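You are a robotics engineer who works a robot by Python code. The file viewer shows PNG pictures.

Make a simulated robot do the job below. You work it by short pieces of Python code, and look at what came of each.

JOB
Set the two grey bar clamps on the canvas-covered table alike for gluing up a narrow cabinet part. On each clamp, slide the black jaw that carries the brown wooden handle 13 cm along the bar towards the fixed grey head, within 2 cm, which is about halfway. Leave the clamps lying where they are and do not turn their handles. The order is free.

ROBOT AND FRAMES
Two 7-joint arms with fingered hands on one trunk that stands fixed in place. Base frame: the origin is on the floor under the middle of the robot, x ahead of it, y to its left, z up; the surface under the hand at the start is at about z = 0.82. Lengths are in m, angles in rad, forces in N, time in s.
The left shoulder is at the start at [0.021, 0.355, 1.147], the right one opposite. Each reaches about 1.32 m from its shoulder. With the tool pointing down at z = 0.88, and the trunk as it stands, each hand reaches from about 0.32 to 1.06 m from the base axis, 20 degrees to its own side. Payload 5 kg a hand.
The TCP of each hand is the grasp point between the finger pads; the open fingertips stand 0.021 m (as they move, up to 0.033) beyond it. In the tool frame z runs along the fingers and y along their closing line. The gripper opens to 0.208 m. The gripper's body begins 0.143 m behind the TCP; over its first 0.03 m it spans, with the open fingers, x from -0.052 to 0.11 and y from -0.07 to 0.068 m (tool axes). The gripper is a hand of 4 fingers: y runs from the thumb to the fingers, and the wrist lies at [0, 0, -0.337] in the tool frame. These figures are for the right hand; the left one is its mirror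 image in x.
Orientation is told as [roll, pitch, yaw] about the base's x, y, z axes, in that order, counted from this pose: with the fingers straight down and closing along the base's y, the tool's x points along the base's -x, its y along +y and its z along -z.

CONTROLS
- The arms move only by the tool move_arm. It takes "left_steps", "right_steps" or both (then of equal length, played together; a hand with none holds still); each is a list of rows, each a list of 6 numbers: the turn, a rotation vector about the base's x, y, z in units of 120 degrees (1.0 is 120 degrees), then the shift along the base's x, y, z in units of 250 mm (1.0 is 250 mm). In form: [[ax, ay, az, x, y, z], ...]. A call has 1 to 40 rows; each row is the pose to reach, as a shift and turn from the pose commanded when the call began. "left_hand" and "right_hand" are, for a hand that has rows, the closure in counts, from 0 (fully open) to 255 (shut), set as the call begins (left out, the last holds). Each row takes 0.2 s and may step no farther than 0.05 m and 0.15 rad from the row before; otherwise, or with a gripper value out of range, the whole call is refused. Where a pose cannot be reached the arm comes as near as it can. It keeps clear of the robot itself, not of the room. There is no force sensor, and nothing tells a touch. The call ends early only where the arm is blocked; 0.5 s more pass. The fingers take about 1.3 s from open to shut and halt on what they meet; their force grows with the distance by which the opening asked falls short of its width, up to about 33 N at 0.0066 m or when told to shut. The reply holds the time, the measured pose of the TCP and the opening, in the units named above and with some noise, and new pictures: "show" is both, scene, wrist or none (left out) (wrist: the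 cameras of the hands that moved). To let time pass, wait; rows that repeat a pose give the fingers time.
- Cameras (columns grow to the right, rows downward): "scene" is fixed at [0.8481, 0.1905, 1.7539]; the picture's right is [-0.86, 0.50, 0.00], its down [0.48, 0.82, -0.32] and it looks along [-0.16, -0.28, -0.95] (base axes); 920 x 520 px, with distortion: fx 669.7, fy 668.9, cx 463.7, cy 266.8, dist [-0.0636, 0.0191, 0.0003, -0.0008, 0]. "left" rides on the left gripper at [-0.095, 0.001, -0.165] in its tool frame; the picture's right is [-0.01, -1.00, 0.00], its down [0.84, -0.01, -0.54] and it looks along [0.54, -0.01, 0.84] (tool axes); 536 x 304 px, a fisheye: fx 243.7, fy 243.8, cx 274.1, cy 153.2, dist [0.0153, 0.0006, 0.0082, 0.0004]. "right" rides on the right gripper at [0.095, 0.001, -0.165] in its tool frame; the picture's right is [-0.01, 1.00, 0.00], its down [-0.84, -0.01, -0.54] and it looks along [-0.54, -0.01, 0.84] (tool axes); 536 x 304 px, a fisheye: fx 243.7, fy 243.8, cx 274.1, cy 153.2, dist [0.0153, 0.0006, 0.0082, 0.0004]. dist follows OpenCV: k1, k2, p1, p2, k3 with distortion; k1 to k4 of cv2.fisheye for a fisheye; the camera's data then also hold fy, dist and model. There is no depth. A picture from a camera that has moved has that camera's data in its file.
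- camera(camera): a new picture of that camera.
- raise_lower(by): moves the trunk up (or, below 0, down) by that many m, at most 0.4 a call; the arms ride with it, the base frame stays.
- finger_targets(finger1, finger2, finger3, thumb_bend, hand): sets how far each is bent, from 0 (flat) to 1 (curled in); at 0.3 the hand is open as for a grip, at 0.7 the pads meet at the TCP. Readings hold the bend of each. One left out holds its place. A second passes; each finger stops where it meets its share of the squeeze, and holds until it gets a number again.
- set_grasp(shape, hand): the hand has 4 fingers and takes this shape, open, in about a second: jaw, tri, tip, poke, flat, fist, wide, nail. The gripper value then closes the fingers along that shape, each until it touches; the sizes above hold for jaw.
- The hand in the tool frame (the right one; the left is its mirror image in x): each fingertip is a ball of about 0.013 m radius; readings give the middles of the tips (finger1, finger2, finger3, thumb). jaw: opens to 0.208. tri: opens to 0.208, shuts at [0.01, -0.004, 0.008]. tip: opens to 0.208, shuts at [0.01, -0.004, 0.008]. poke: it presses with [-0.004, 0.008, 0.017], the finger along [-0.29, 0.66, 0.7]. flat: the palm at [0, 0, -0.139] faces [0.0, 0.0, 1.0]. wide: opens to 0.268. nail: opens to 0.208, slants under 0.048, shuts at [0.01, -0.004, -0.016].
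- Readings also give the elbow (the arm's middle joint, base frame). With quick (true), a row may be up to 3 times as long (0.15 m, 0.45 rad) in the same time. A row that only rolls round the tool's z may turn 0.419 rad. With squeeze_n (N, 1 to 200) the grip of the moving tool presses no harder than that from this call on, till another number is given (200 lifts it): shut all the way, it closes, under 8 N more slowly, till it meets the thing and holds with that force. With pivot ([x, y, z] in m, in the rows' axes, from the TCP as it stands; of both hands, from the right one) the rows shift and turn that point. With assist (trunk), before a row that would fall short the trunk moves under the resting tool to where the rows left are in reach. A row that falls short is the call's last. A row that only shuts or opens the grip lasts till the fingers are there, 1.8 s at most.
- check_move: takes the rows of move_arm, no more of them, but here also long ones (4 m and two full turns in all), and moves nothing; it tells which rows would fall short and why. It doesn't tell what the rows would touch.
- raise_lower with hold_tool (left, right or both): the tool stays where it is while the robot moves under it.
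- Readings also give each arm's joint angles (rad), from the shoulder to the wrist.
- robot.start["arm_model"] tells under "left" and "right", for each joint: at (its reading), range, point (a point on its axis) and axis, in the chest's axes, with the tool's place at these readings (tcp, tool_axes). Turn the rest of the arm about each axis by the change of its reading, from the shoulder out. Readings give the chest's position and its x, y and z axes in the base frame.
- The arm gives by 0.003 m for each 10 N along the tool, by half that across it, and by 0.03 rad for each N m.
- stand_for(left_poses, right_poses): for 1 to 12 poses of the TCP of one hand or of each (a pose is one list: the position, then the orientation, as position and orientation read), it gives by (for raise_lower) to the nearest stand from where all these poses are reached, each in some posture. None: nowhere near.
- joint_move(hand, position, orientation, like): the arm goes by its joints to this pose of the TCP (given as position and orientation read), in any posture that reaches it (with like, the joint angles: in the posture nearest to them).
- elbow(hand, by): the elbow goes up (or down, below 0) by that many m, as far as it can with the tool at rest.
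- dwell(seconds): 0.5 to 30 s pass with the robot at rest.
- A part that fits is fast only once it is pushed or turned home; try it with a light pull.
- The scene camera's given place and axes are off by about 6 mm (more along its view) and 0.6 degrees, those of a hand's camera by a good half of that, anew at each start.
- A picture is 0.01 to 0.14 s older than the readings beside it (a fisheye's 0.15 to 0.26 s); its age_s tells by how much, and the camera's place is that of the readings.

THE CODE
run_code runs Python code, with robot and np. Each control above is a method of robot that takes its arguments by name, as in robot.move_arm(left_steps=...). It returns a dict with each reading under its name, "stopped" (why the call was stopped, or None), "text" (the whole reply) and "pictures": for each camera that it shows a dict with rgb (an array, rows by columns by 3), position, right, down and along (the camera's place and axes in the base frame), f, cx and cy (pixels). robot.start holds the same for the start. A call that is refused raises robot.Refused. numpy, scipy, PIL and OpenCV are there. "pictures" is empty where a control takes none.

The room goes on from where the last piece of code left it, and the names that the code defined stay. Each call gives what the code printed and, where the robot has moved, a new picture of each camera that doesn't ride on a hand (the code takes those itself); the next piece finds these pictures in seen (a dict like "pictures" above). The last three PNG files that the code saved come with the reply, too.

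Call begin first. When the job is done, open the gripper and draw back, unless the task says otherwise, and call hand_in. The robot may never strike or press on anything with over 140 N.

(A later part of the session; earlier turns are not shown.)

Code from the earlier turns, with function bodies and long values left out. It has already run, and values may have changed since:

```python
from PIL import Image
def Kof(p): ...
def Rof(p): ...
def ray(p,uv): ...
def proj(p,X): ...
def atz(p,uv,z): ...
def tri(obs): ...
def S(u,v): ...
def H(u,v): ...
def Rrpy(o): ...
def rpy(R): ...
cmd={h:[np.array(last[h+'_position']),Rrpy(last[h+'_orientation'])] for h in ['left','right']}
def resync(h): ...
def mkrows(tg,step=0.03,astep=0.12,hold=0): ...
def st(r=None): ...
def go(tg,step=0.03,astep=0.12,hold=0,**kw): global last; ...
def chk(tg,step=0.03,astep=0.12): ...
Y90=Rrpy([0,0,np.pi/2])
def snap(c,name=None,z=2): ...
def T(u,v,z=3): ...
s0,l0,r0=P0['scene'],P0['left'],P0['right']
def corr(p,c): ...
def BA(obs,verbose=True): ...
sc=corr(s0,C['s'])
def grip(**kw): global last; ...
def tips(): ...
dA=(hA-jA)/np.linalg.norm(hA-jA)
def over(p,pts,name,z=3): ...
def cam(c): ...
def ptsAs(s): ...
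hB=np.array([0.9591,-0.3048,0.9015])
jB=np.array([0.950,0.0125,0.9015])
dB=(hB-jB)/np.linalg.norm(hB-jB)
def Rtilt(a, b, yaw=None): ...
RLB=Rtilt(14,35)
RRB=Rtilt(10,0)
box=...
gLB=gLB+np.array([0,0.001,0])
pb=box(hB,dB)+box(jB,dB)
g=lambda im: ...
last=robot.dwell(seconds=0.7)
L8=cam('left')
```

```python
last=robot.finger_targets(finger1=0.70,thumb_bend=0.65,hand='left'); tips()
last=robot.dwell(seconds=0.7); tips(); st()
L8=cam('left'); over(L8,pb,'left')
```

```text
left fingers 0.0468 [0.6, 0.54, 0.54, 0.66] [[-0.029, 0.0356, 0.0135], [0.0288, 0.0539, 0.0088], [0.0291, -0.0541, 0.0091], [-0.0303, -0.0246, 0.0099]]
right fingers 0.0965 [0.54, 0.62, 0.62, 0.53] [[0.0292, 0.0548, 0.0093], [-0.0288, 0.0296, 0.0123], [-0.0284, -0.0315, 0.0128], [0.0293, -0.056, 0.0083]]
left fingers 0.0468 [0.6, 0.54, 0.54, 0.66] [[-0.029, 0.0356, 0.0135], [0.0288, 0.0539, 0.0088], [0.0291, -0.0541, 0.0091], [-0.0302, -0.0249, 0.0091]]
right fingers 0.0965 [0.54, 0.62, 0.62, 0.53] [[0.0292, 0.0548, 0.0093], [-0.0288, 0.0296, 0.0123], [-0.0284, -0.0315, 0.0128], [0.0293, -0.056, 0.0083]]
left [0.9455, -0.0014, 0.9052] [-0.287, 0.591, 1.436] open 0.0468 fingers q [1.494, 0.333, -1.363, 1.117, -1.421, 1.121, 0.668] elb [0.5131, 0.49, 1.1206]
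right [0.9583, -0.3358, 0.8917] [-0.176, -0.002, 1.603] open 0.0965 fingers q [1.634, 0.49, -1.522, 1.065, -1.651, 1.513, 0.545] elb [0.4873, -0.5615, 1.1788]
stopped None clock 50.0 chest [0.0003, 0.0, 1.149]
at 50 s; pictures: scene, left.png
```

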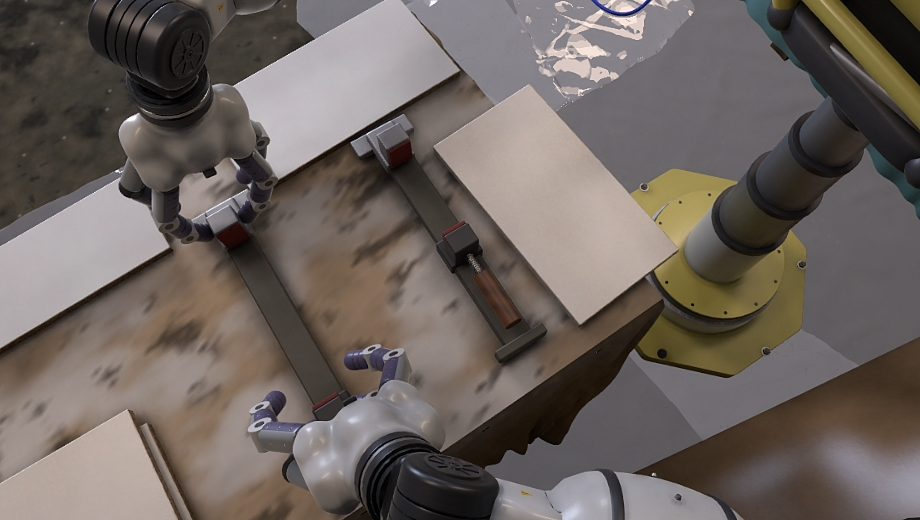

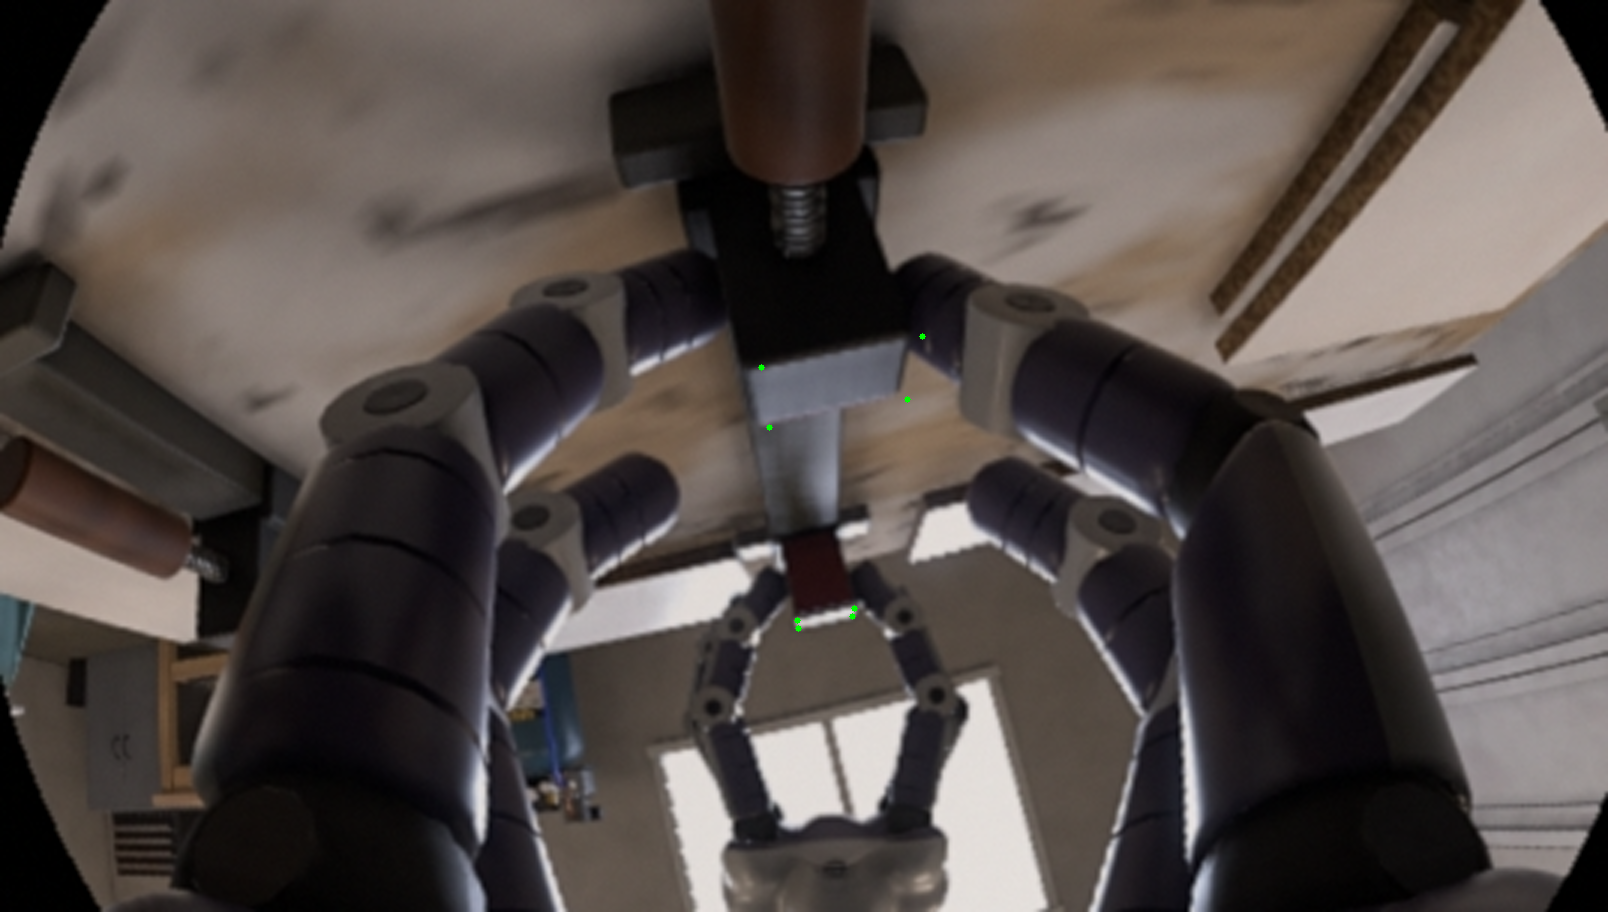

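```python
gLB2=gLB+np.array([0.002,0,0])
go({'left':(gLB2+0.03*dB,RLB)},step=0.004,hold=1)
last=robot.dwell(seconds=0.5); st(); tips()
L9=cam('left');R9=cam('right')
pb=box(hB,dB)+box(jB+0.03*dB,dB)
over(L9,pb,'left');over(R9,pb,'right')
```

```text
left [0.9477, -0.0287, 0.904] [-0.28, 0.587, 1.439] open 0.0468 fingers q [1.501, 0.281, -1.37, 1.075, -1.429, 1.121, 0.681] elb [0.5192, 0.4603, 1.122]
right [0.9583, -0.3359, 0.8917] [-0.176, -0.002, 1.603] open 0.0965 fingers q [1.634, 0.49, -1.522, 1.065, -1.651, 1.513, 0.545] elb [0.4873, -0.5615, 1.1788]
stopped None clock 52.5 chest [0.0002, 0.0002, 1.149]
left fingers 0.0468 [0.6, 0.54, 0.54, 0.66] [[-0.0296, 0.0367, 0.014], [0.0288, 0.0539, 0.0088], [0.0291, -0.0541, 0.0091], [-0.0302, -0.0249, 0.0091]]
right fingers 0.0965 [0.54, 0.62, 0.62, 0.53] [[0.0292, 0.0548, 0.0093], [-0.0288, 0.0296, 0.0123], [-0.0284, -0.0315, 0.0128], [0.0293, -0.056, 0.0083]]
at 52 s; pictures: scene, left.png, right.png
```

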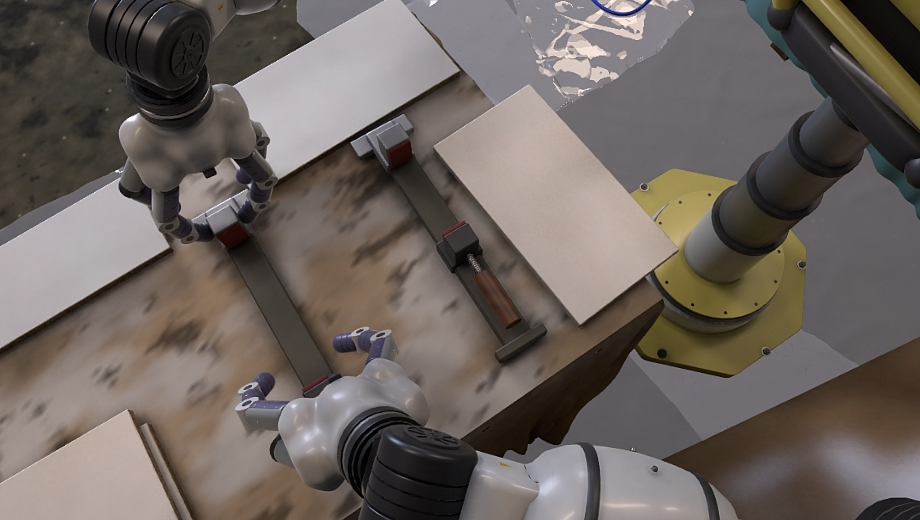

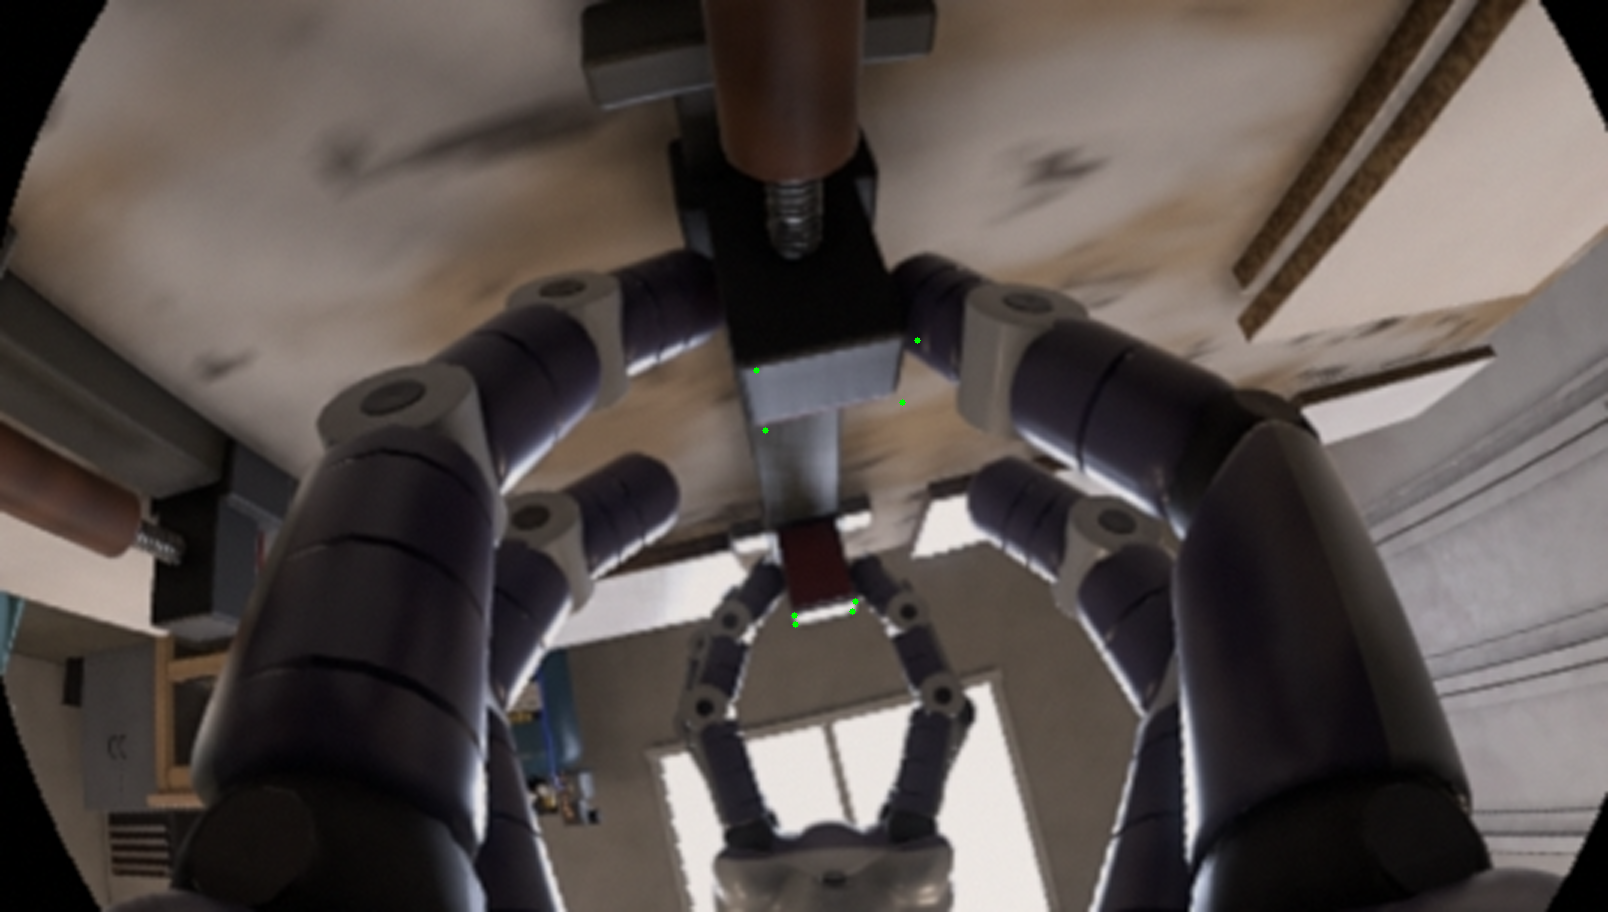

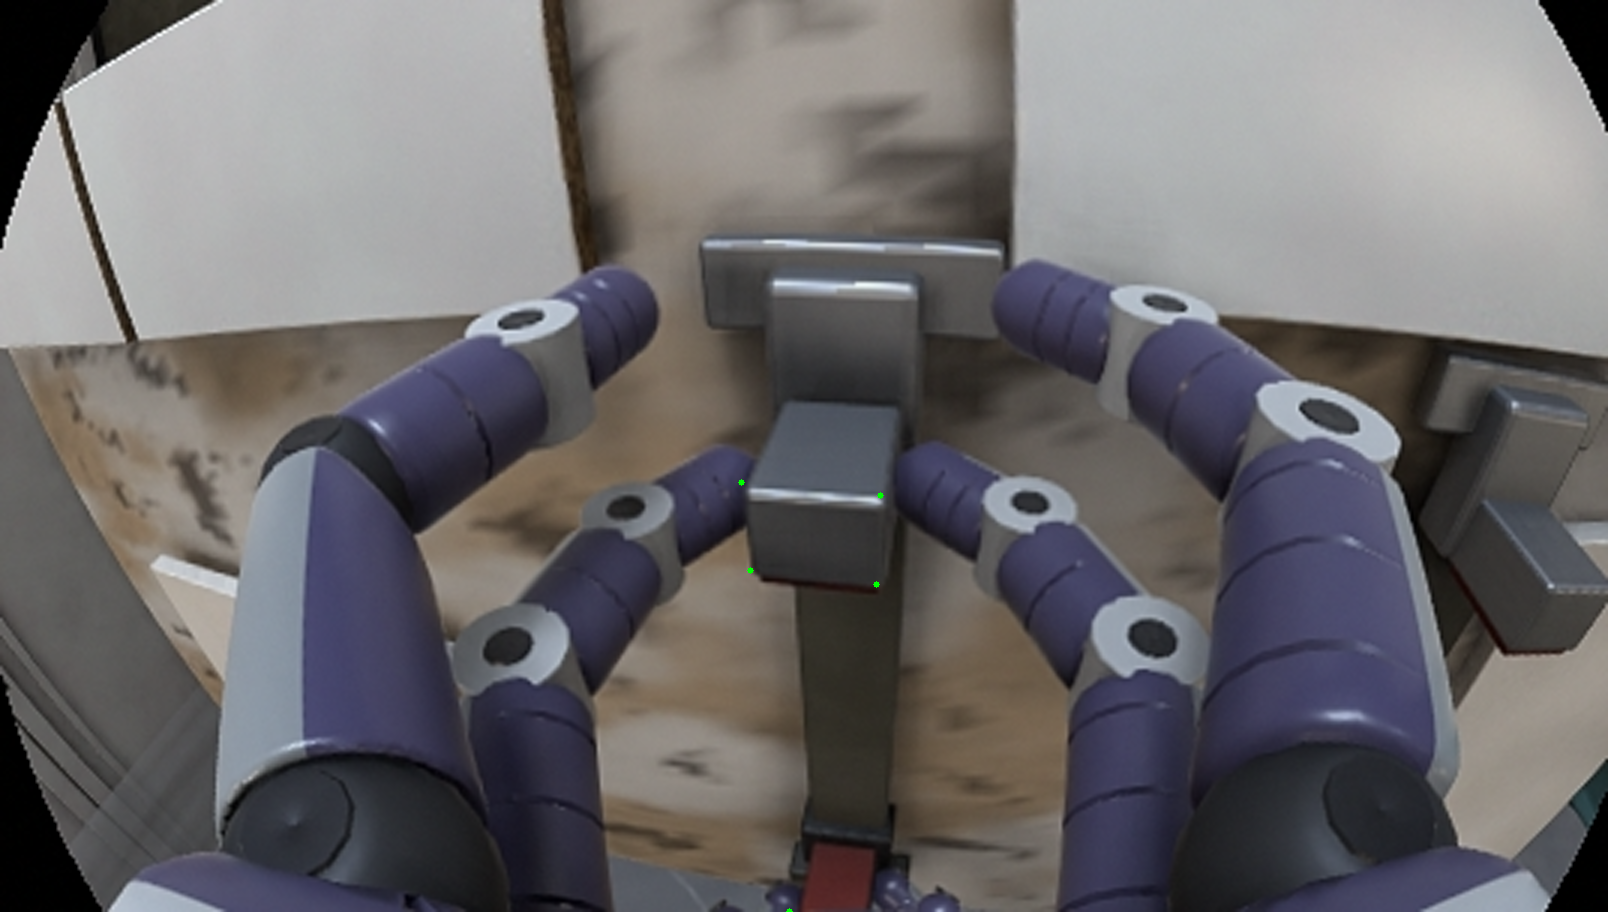

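```python
gLB2=gLB+np.array([0.003,0,0])
tg={'left':(gLB2+0.134*dB,RLB)}
r=chk(tg,step=0.006)
if 'every row is in reach' in r['text']:
    go(tg,step=0.006,hold=2)
last=robot.dwell(seconds=0.5); st(); tips()
L10=cam('left');R10=cam('right')
pb=box(hB,dB)+box(jB+0.13*dB,dB)
over(L10,pb,'left');over(R10,pb,'right')
```

```text
every row is in reach
left fingertips at the last pose, as now bent (base frame): [[0.922, -0.121, 0.869], [0.897, -0.166, 0.901], [1.002, -0.163, 0.927], [0.981, -0.115, 0.887]]
left [0.9516, -0.1317, 0.905] [-0.282, 0.586, 1.44] open 0.0471 fingers q [1.518, 0.099, -1.382, 0.918, -1.452, 1.096, 0.705] elb [0.5309, 0.3707, 1.1294]
right [0.9583, -0.3361, 0.8916] [-0.176, -0.002, 1.603] open 0.0965 fingers q [1.634, 0.49, -1.522, 1.065, -1.651, 1.513, 0.543] elb [0.4842, -0.5656, 1.1791]
stopped None clock 57.0 chest [0.0003, 0.0001, 1.149]
left fingers 0.0471 [0.6, 0.54, 0.54, 0.66] [[-0.0296, 0.0367, 0.014], [0.0288, 0.0539, 0.0088], [0.0291, -0.0541, 0.0091], [-0.0301, -0.0242, 0.0092]]
right fingers 0.0965 [0.54, 0.62, 0.62, 0.53] [[0.0292, 0.0548, 0.0093], [-0.0288, 0.0296, 0.0123], [-0.0284, -0.0315, 0.0128], [0.0293, -0.056, 0.0083]]
at 57 s; pictures: scene, left.png, right.png
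```

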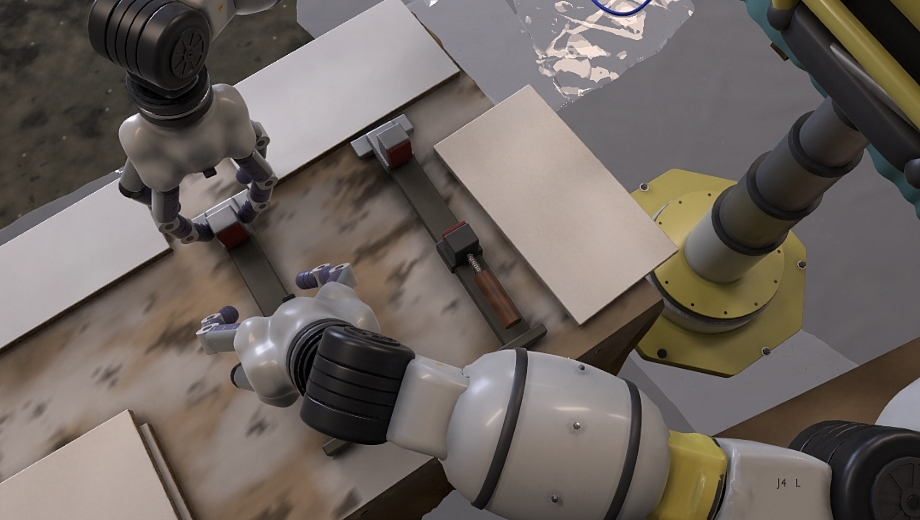

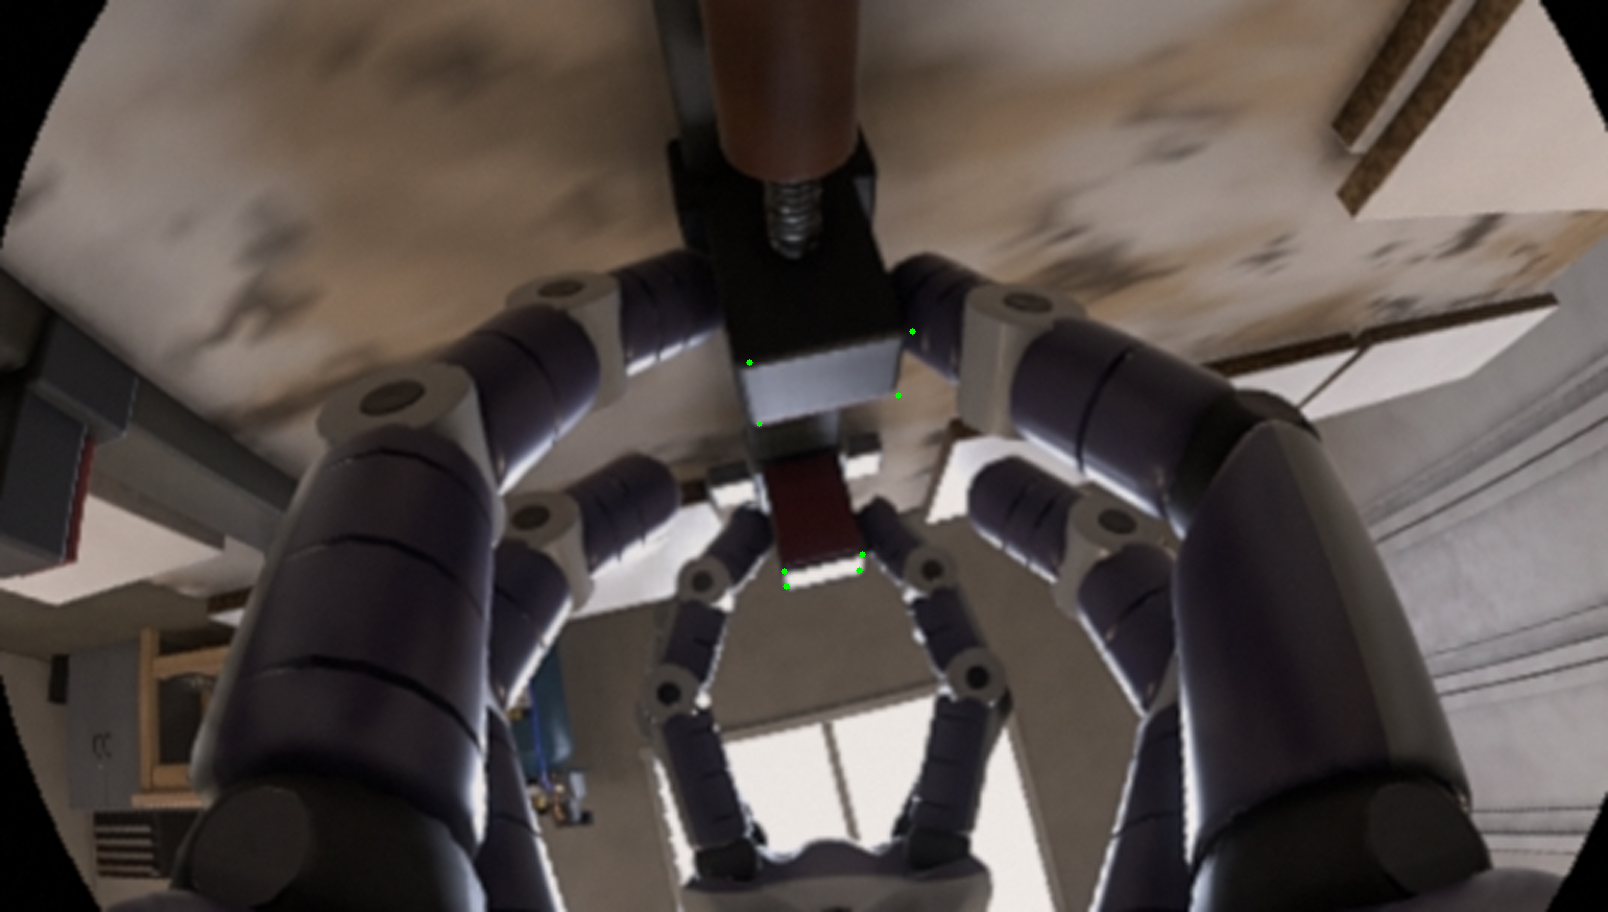

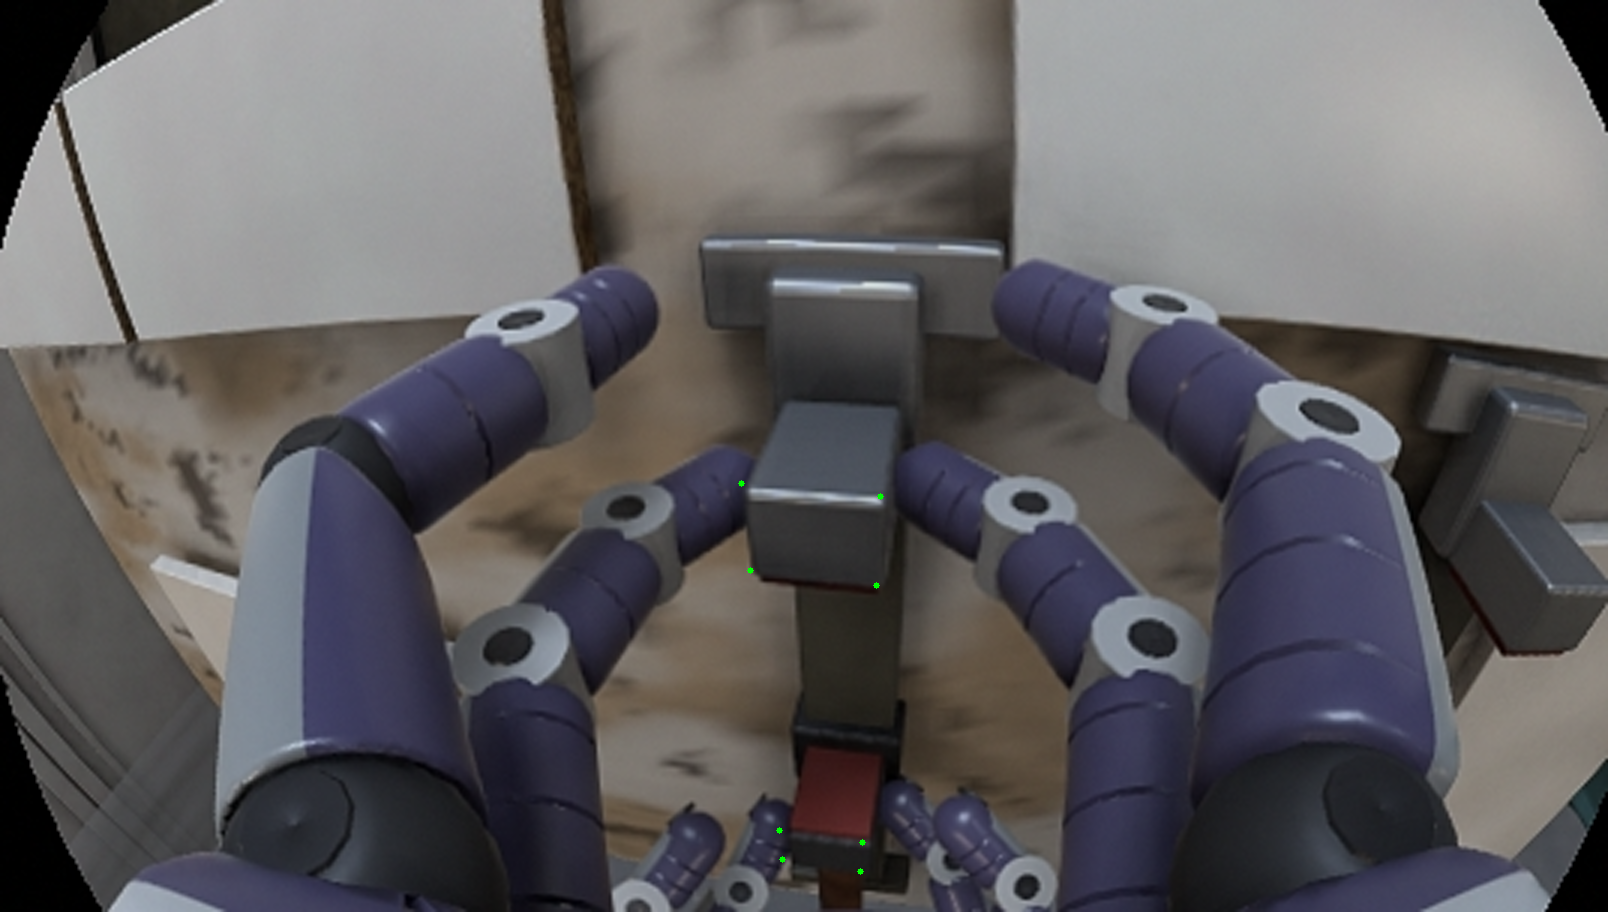

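```python
last=robot.finger_targets(finger1=0.52,thumb_bend=0.54,hand='left')
last=robot.finger_targets(finger2=0.54,finger3=0.54,hand='right'); tips()
up=np.array([0,0,0.10])
tg={'left':(cmd['left'][0]+up+np.array([0,0.01,0]),RLB),'right':(cmd['right'][0]+up,RRB)}
r=chk(tg,step=0.015)
assert 'every row is in reach' in r['text']
go(tg,step=0.015,hold=1); st()
tg={'left':([0.66,0.33,1.04],Y90),'right':([0.70,-0.48,1.04],Y90)}
r=chk(tg,step=0.025,astep=0.08)
assert 'every row is in reach' in r['text']
go(tg,step=0.025,astep=0.08,hold=1)
last=robot.set_grasp(shape='jaw',hand='left'); last=robot.set_grasp(shape='jaw',hand='right')
grip(left_hand=0,right_hand=0); last=robot.dwell(seconds=1.0); st()
S1=cam('scene')
Image.fromarray(S1['rgb'][90:520,170:620]).resize((1350,1290),Image.LANCZOS).save('s.png')
Image.fromarray(((S1['rgb'].astype(float)+s0['rgb'])/2).astype(np.uint8)).resize((1840,1040),Image.LANCZOS).save('blend.png')
```

```text
left fingers 0.0993 [0.52, 0.54, 0.54, 0.54] [[-0.0293, 0.0603, 0.0091], [0.0288, 0.0539, 0.0088], [0.0291, -0.0541, 0.0091], [-0.0304, -0.0549, 0.0087]]
right fingers 0.0965 [0.54, 0.54, 0.54, 0.53] [[0.0292, 0.0548, 0.0093], [-0.0293, 0.0541, 0.0088], [-0.0287, -0.0545, 0.009], [0.0293, -0.056, 0.0083]]
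every row is in reach
left fingertips at the last pose, as now bent (base frame): [[0.898, -0.108, 0.967], [0.897, -0.156, 1.001], [1.002, -0.153, 1.027], [1.01, -0.104, 0.994]]
right fingertips at the last pose, as now bent (base frame): [[0.906, -0.367, 0.972], [0.905, -0.309, 0.972], [1.012, -0.306, 0.991], [1.015, -0.364, 0.992]]
left [0.9524, -0.1251, 1.0028] [-0.295, 0.589, 1.434] open 0.0993 fingers q [1.625, 0.101, -1.365, 0.902, -1.398, 1.171, 0.723] elb [0.5281, 0.3699, 1.1818]
right [0.9599, -0.3378, 0.9905] [-0.18, 0.0, 1.602] open 0.0965 fingers q [1.754, 0.463, -1.536, 1.0, -1.583, 1.6, 0.508] elb [0.4842, -0.5488, 1.2321]
stopped None clock 62.2 chest [0.0008, -0.0004, 1.1477]
every row is in reach
left fingertips at the last pose, as now bent (base frame): [[0.6, 0.359, 1.031], [0.606, 0.301, 1.031], [0.714, 0.301, 1.031], [0.715, 0.36, 1.031]]
right fingertips at the last pose, as now bent (base frame): [[0.646, -0.51, 1.031], [0.647, -0.452, 1.031], [0.756, -0.452, 1.031], [0.757, -0.51, 1.032]]
left [0.6613, 0.3332, 1.0401] [-0.001, -0.001, 1.571] open 0.206 jaw q [1.861, 0.805, -1.494, 1.77, -1.316, 1.805, 1.002] elb [0.3833, 0.6953, 1.2594]
right [0.7008, -0.4818, 1.0385] [0.004, 0.004, 1.574] open 0.2074 jaw q [1.82, 0.944, -1.463, 1.627, -1.405, 1.871, 0.712] elb [0.3398, -0.7434, 1.2323]
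stopped None clock 71.9 chest [0.0006, -0.0002, 1.1491]
at 72 s; pictures: scene, s.png, blend.png
```

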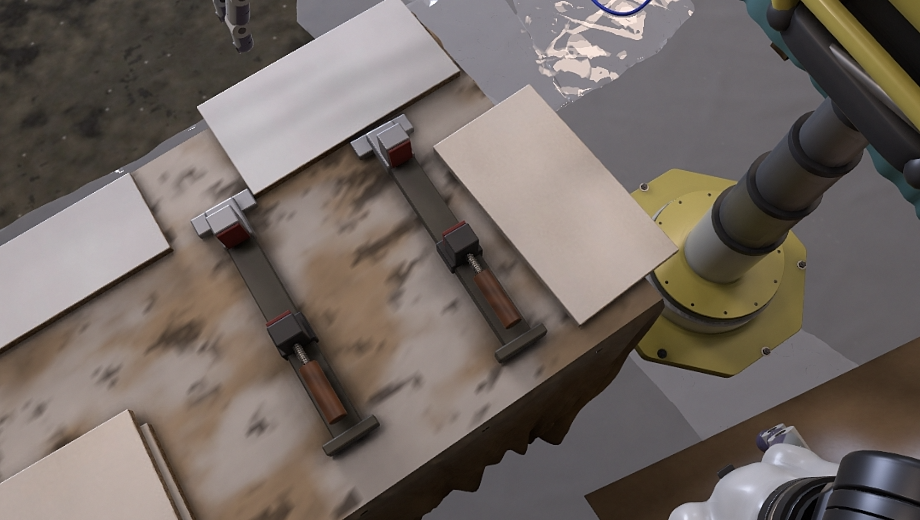

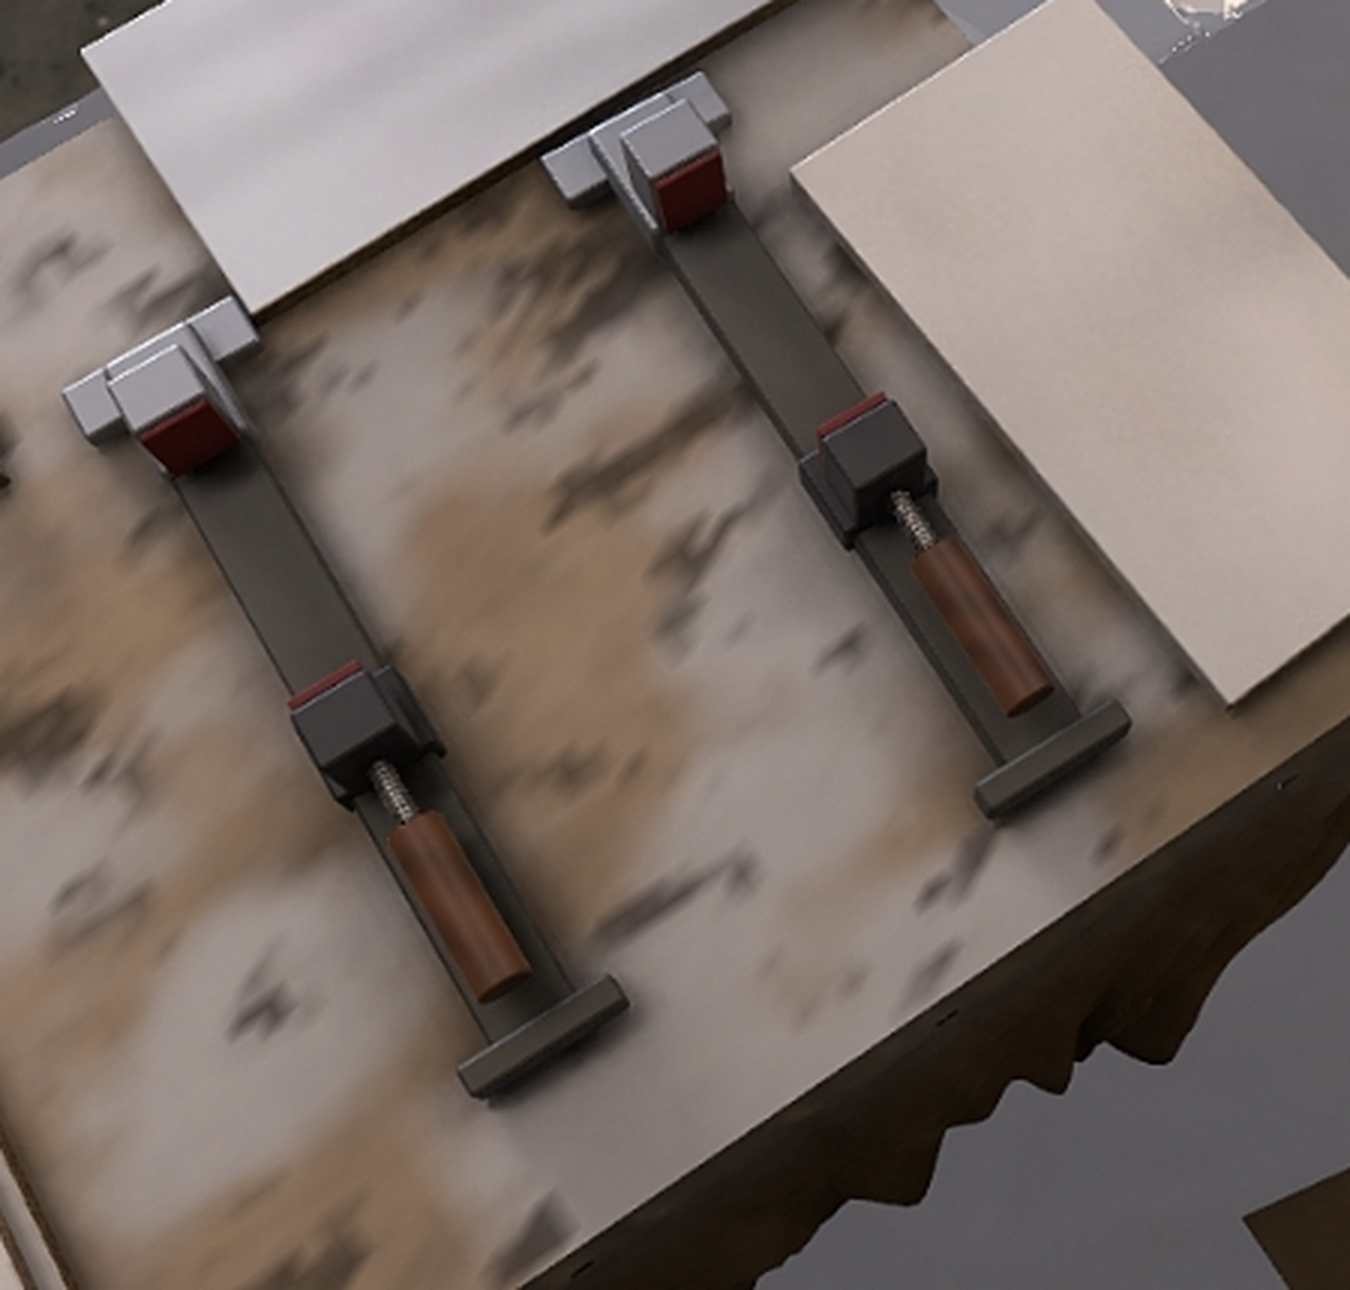

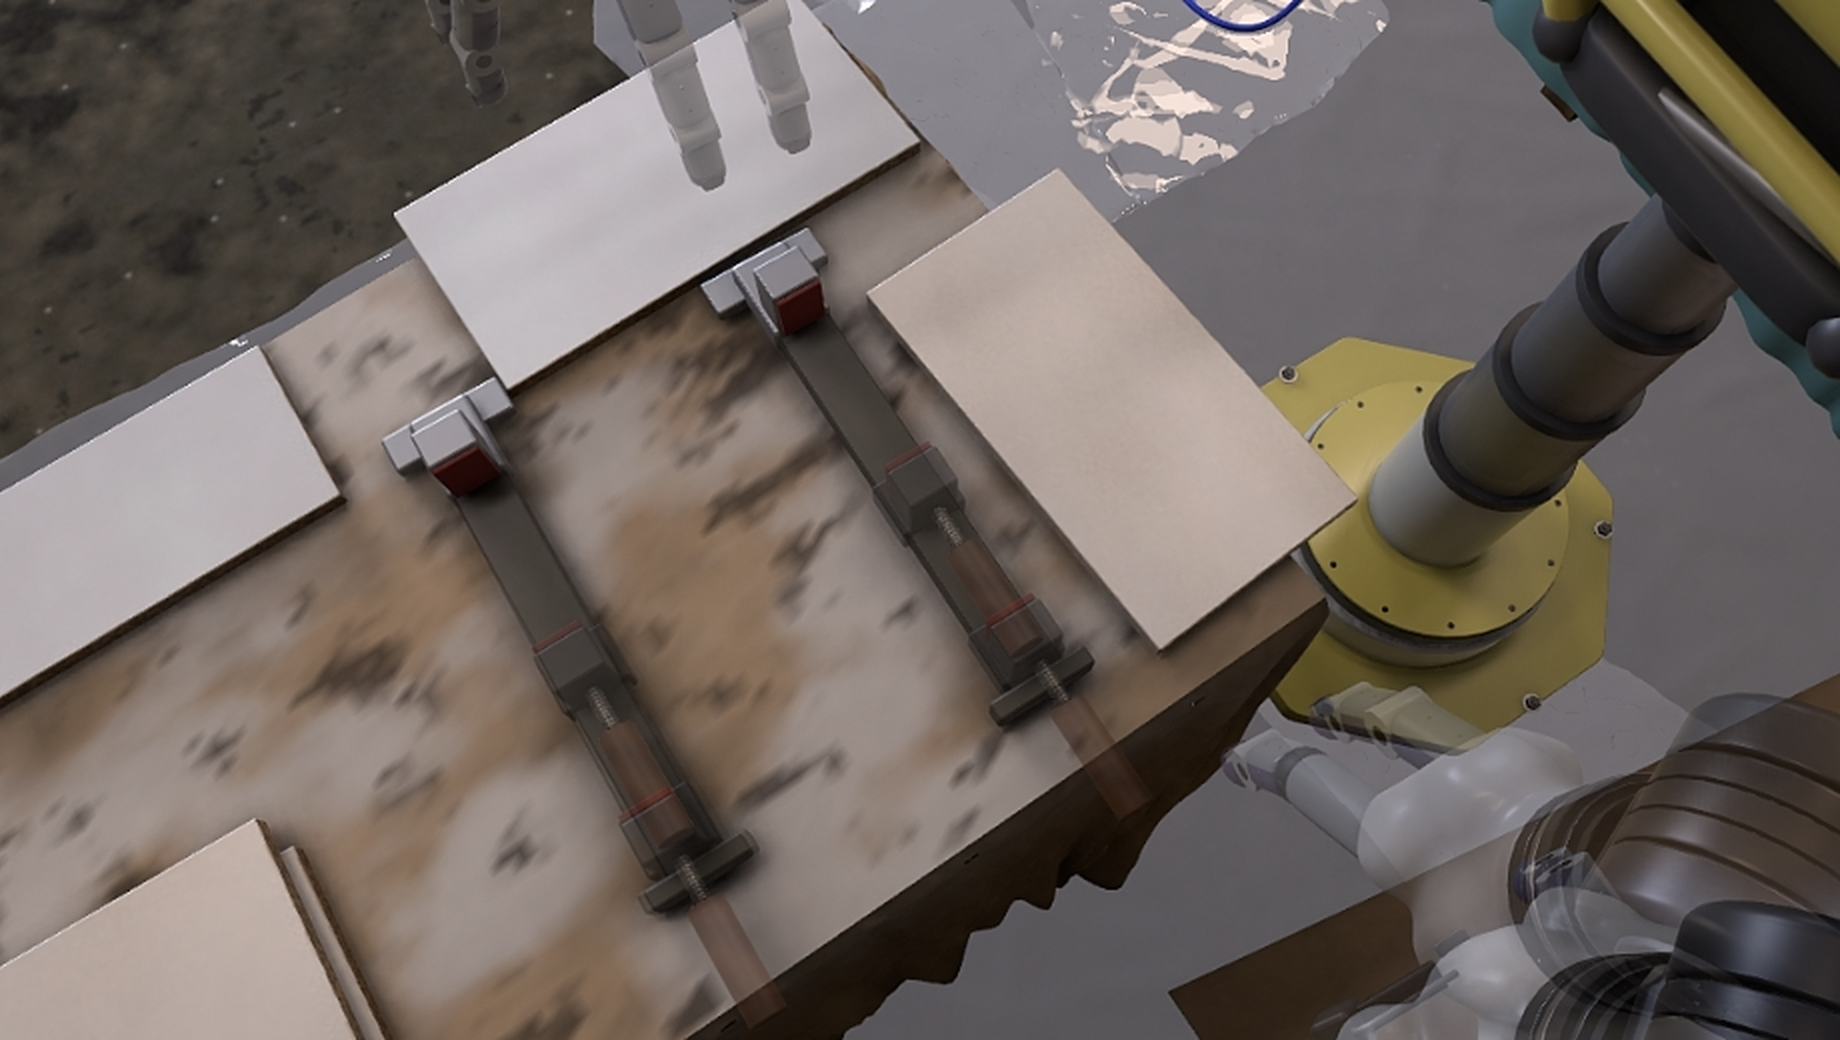

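```python
f=lambda u,z=0.9015: atz(sc,S(*u),z)
for n,d,pairs in [('near',dA,[((977,673),(824,442)),((1043,628),(890,400)),((1083,683),(927,447)),((1015,727),(858,490))]),('far',dB,[((422,968),(293,713)),((497,922),(366,670)),((532,977),(398,720)),((457,1025),(324,767))])]:
    print(n,[round(float((f(b)-f(a))@d),4) for a,b in pairs])
print('far tail shift',(f((457,1070),0.835)-f((447,1075),0.835)).round(4))
```

```text
near [0.1295, 0.1293, 0.1309, 0.1306]
far [0.1287, 0.1287, 0.1291, 0.1284]
far tail shift [-0.0049  0.0003  0.    ]
at 72 s; pictures: none, as the robot has not moved
```

Request:
hand_in()

```text
Handed in.
```

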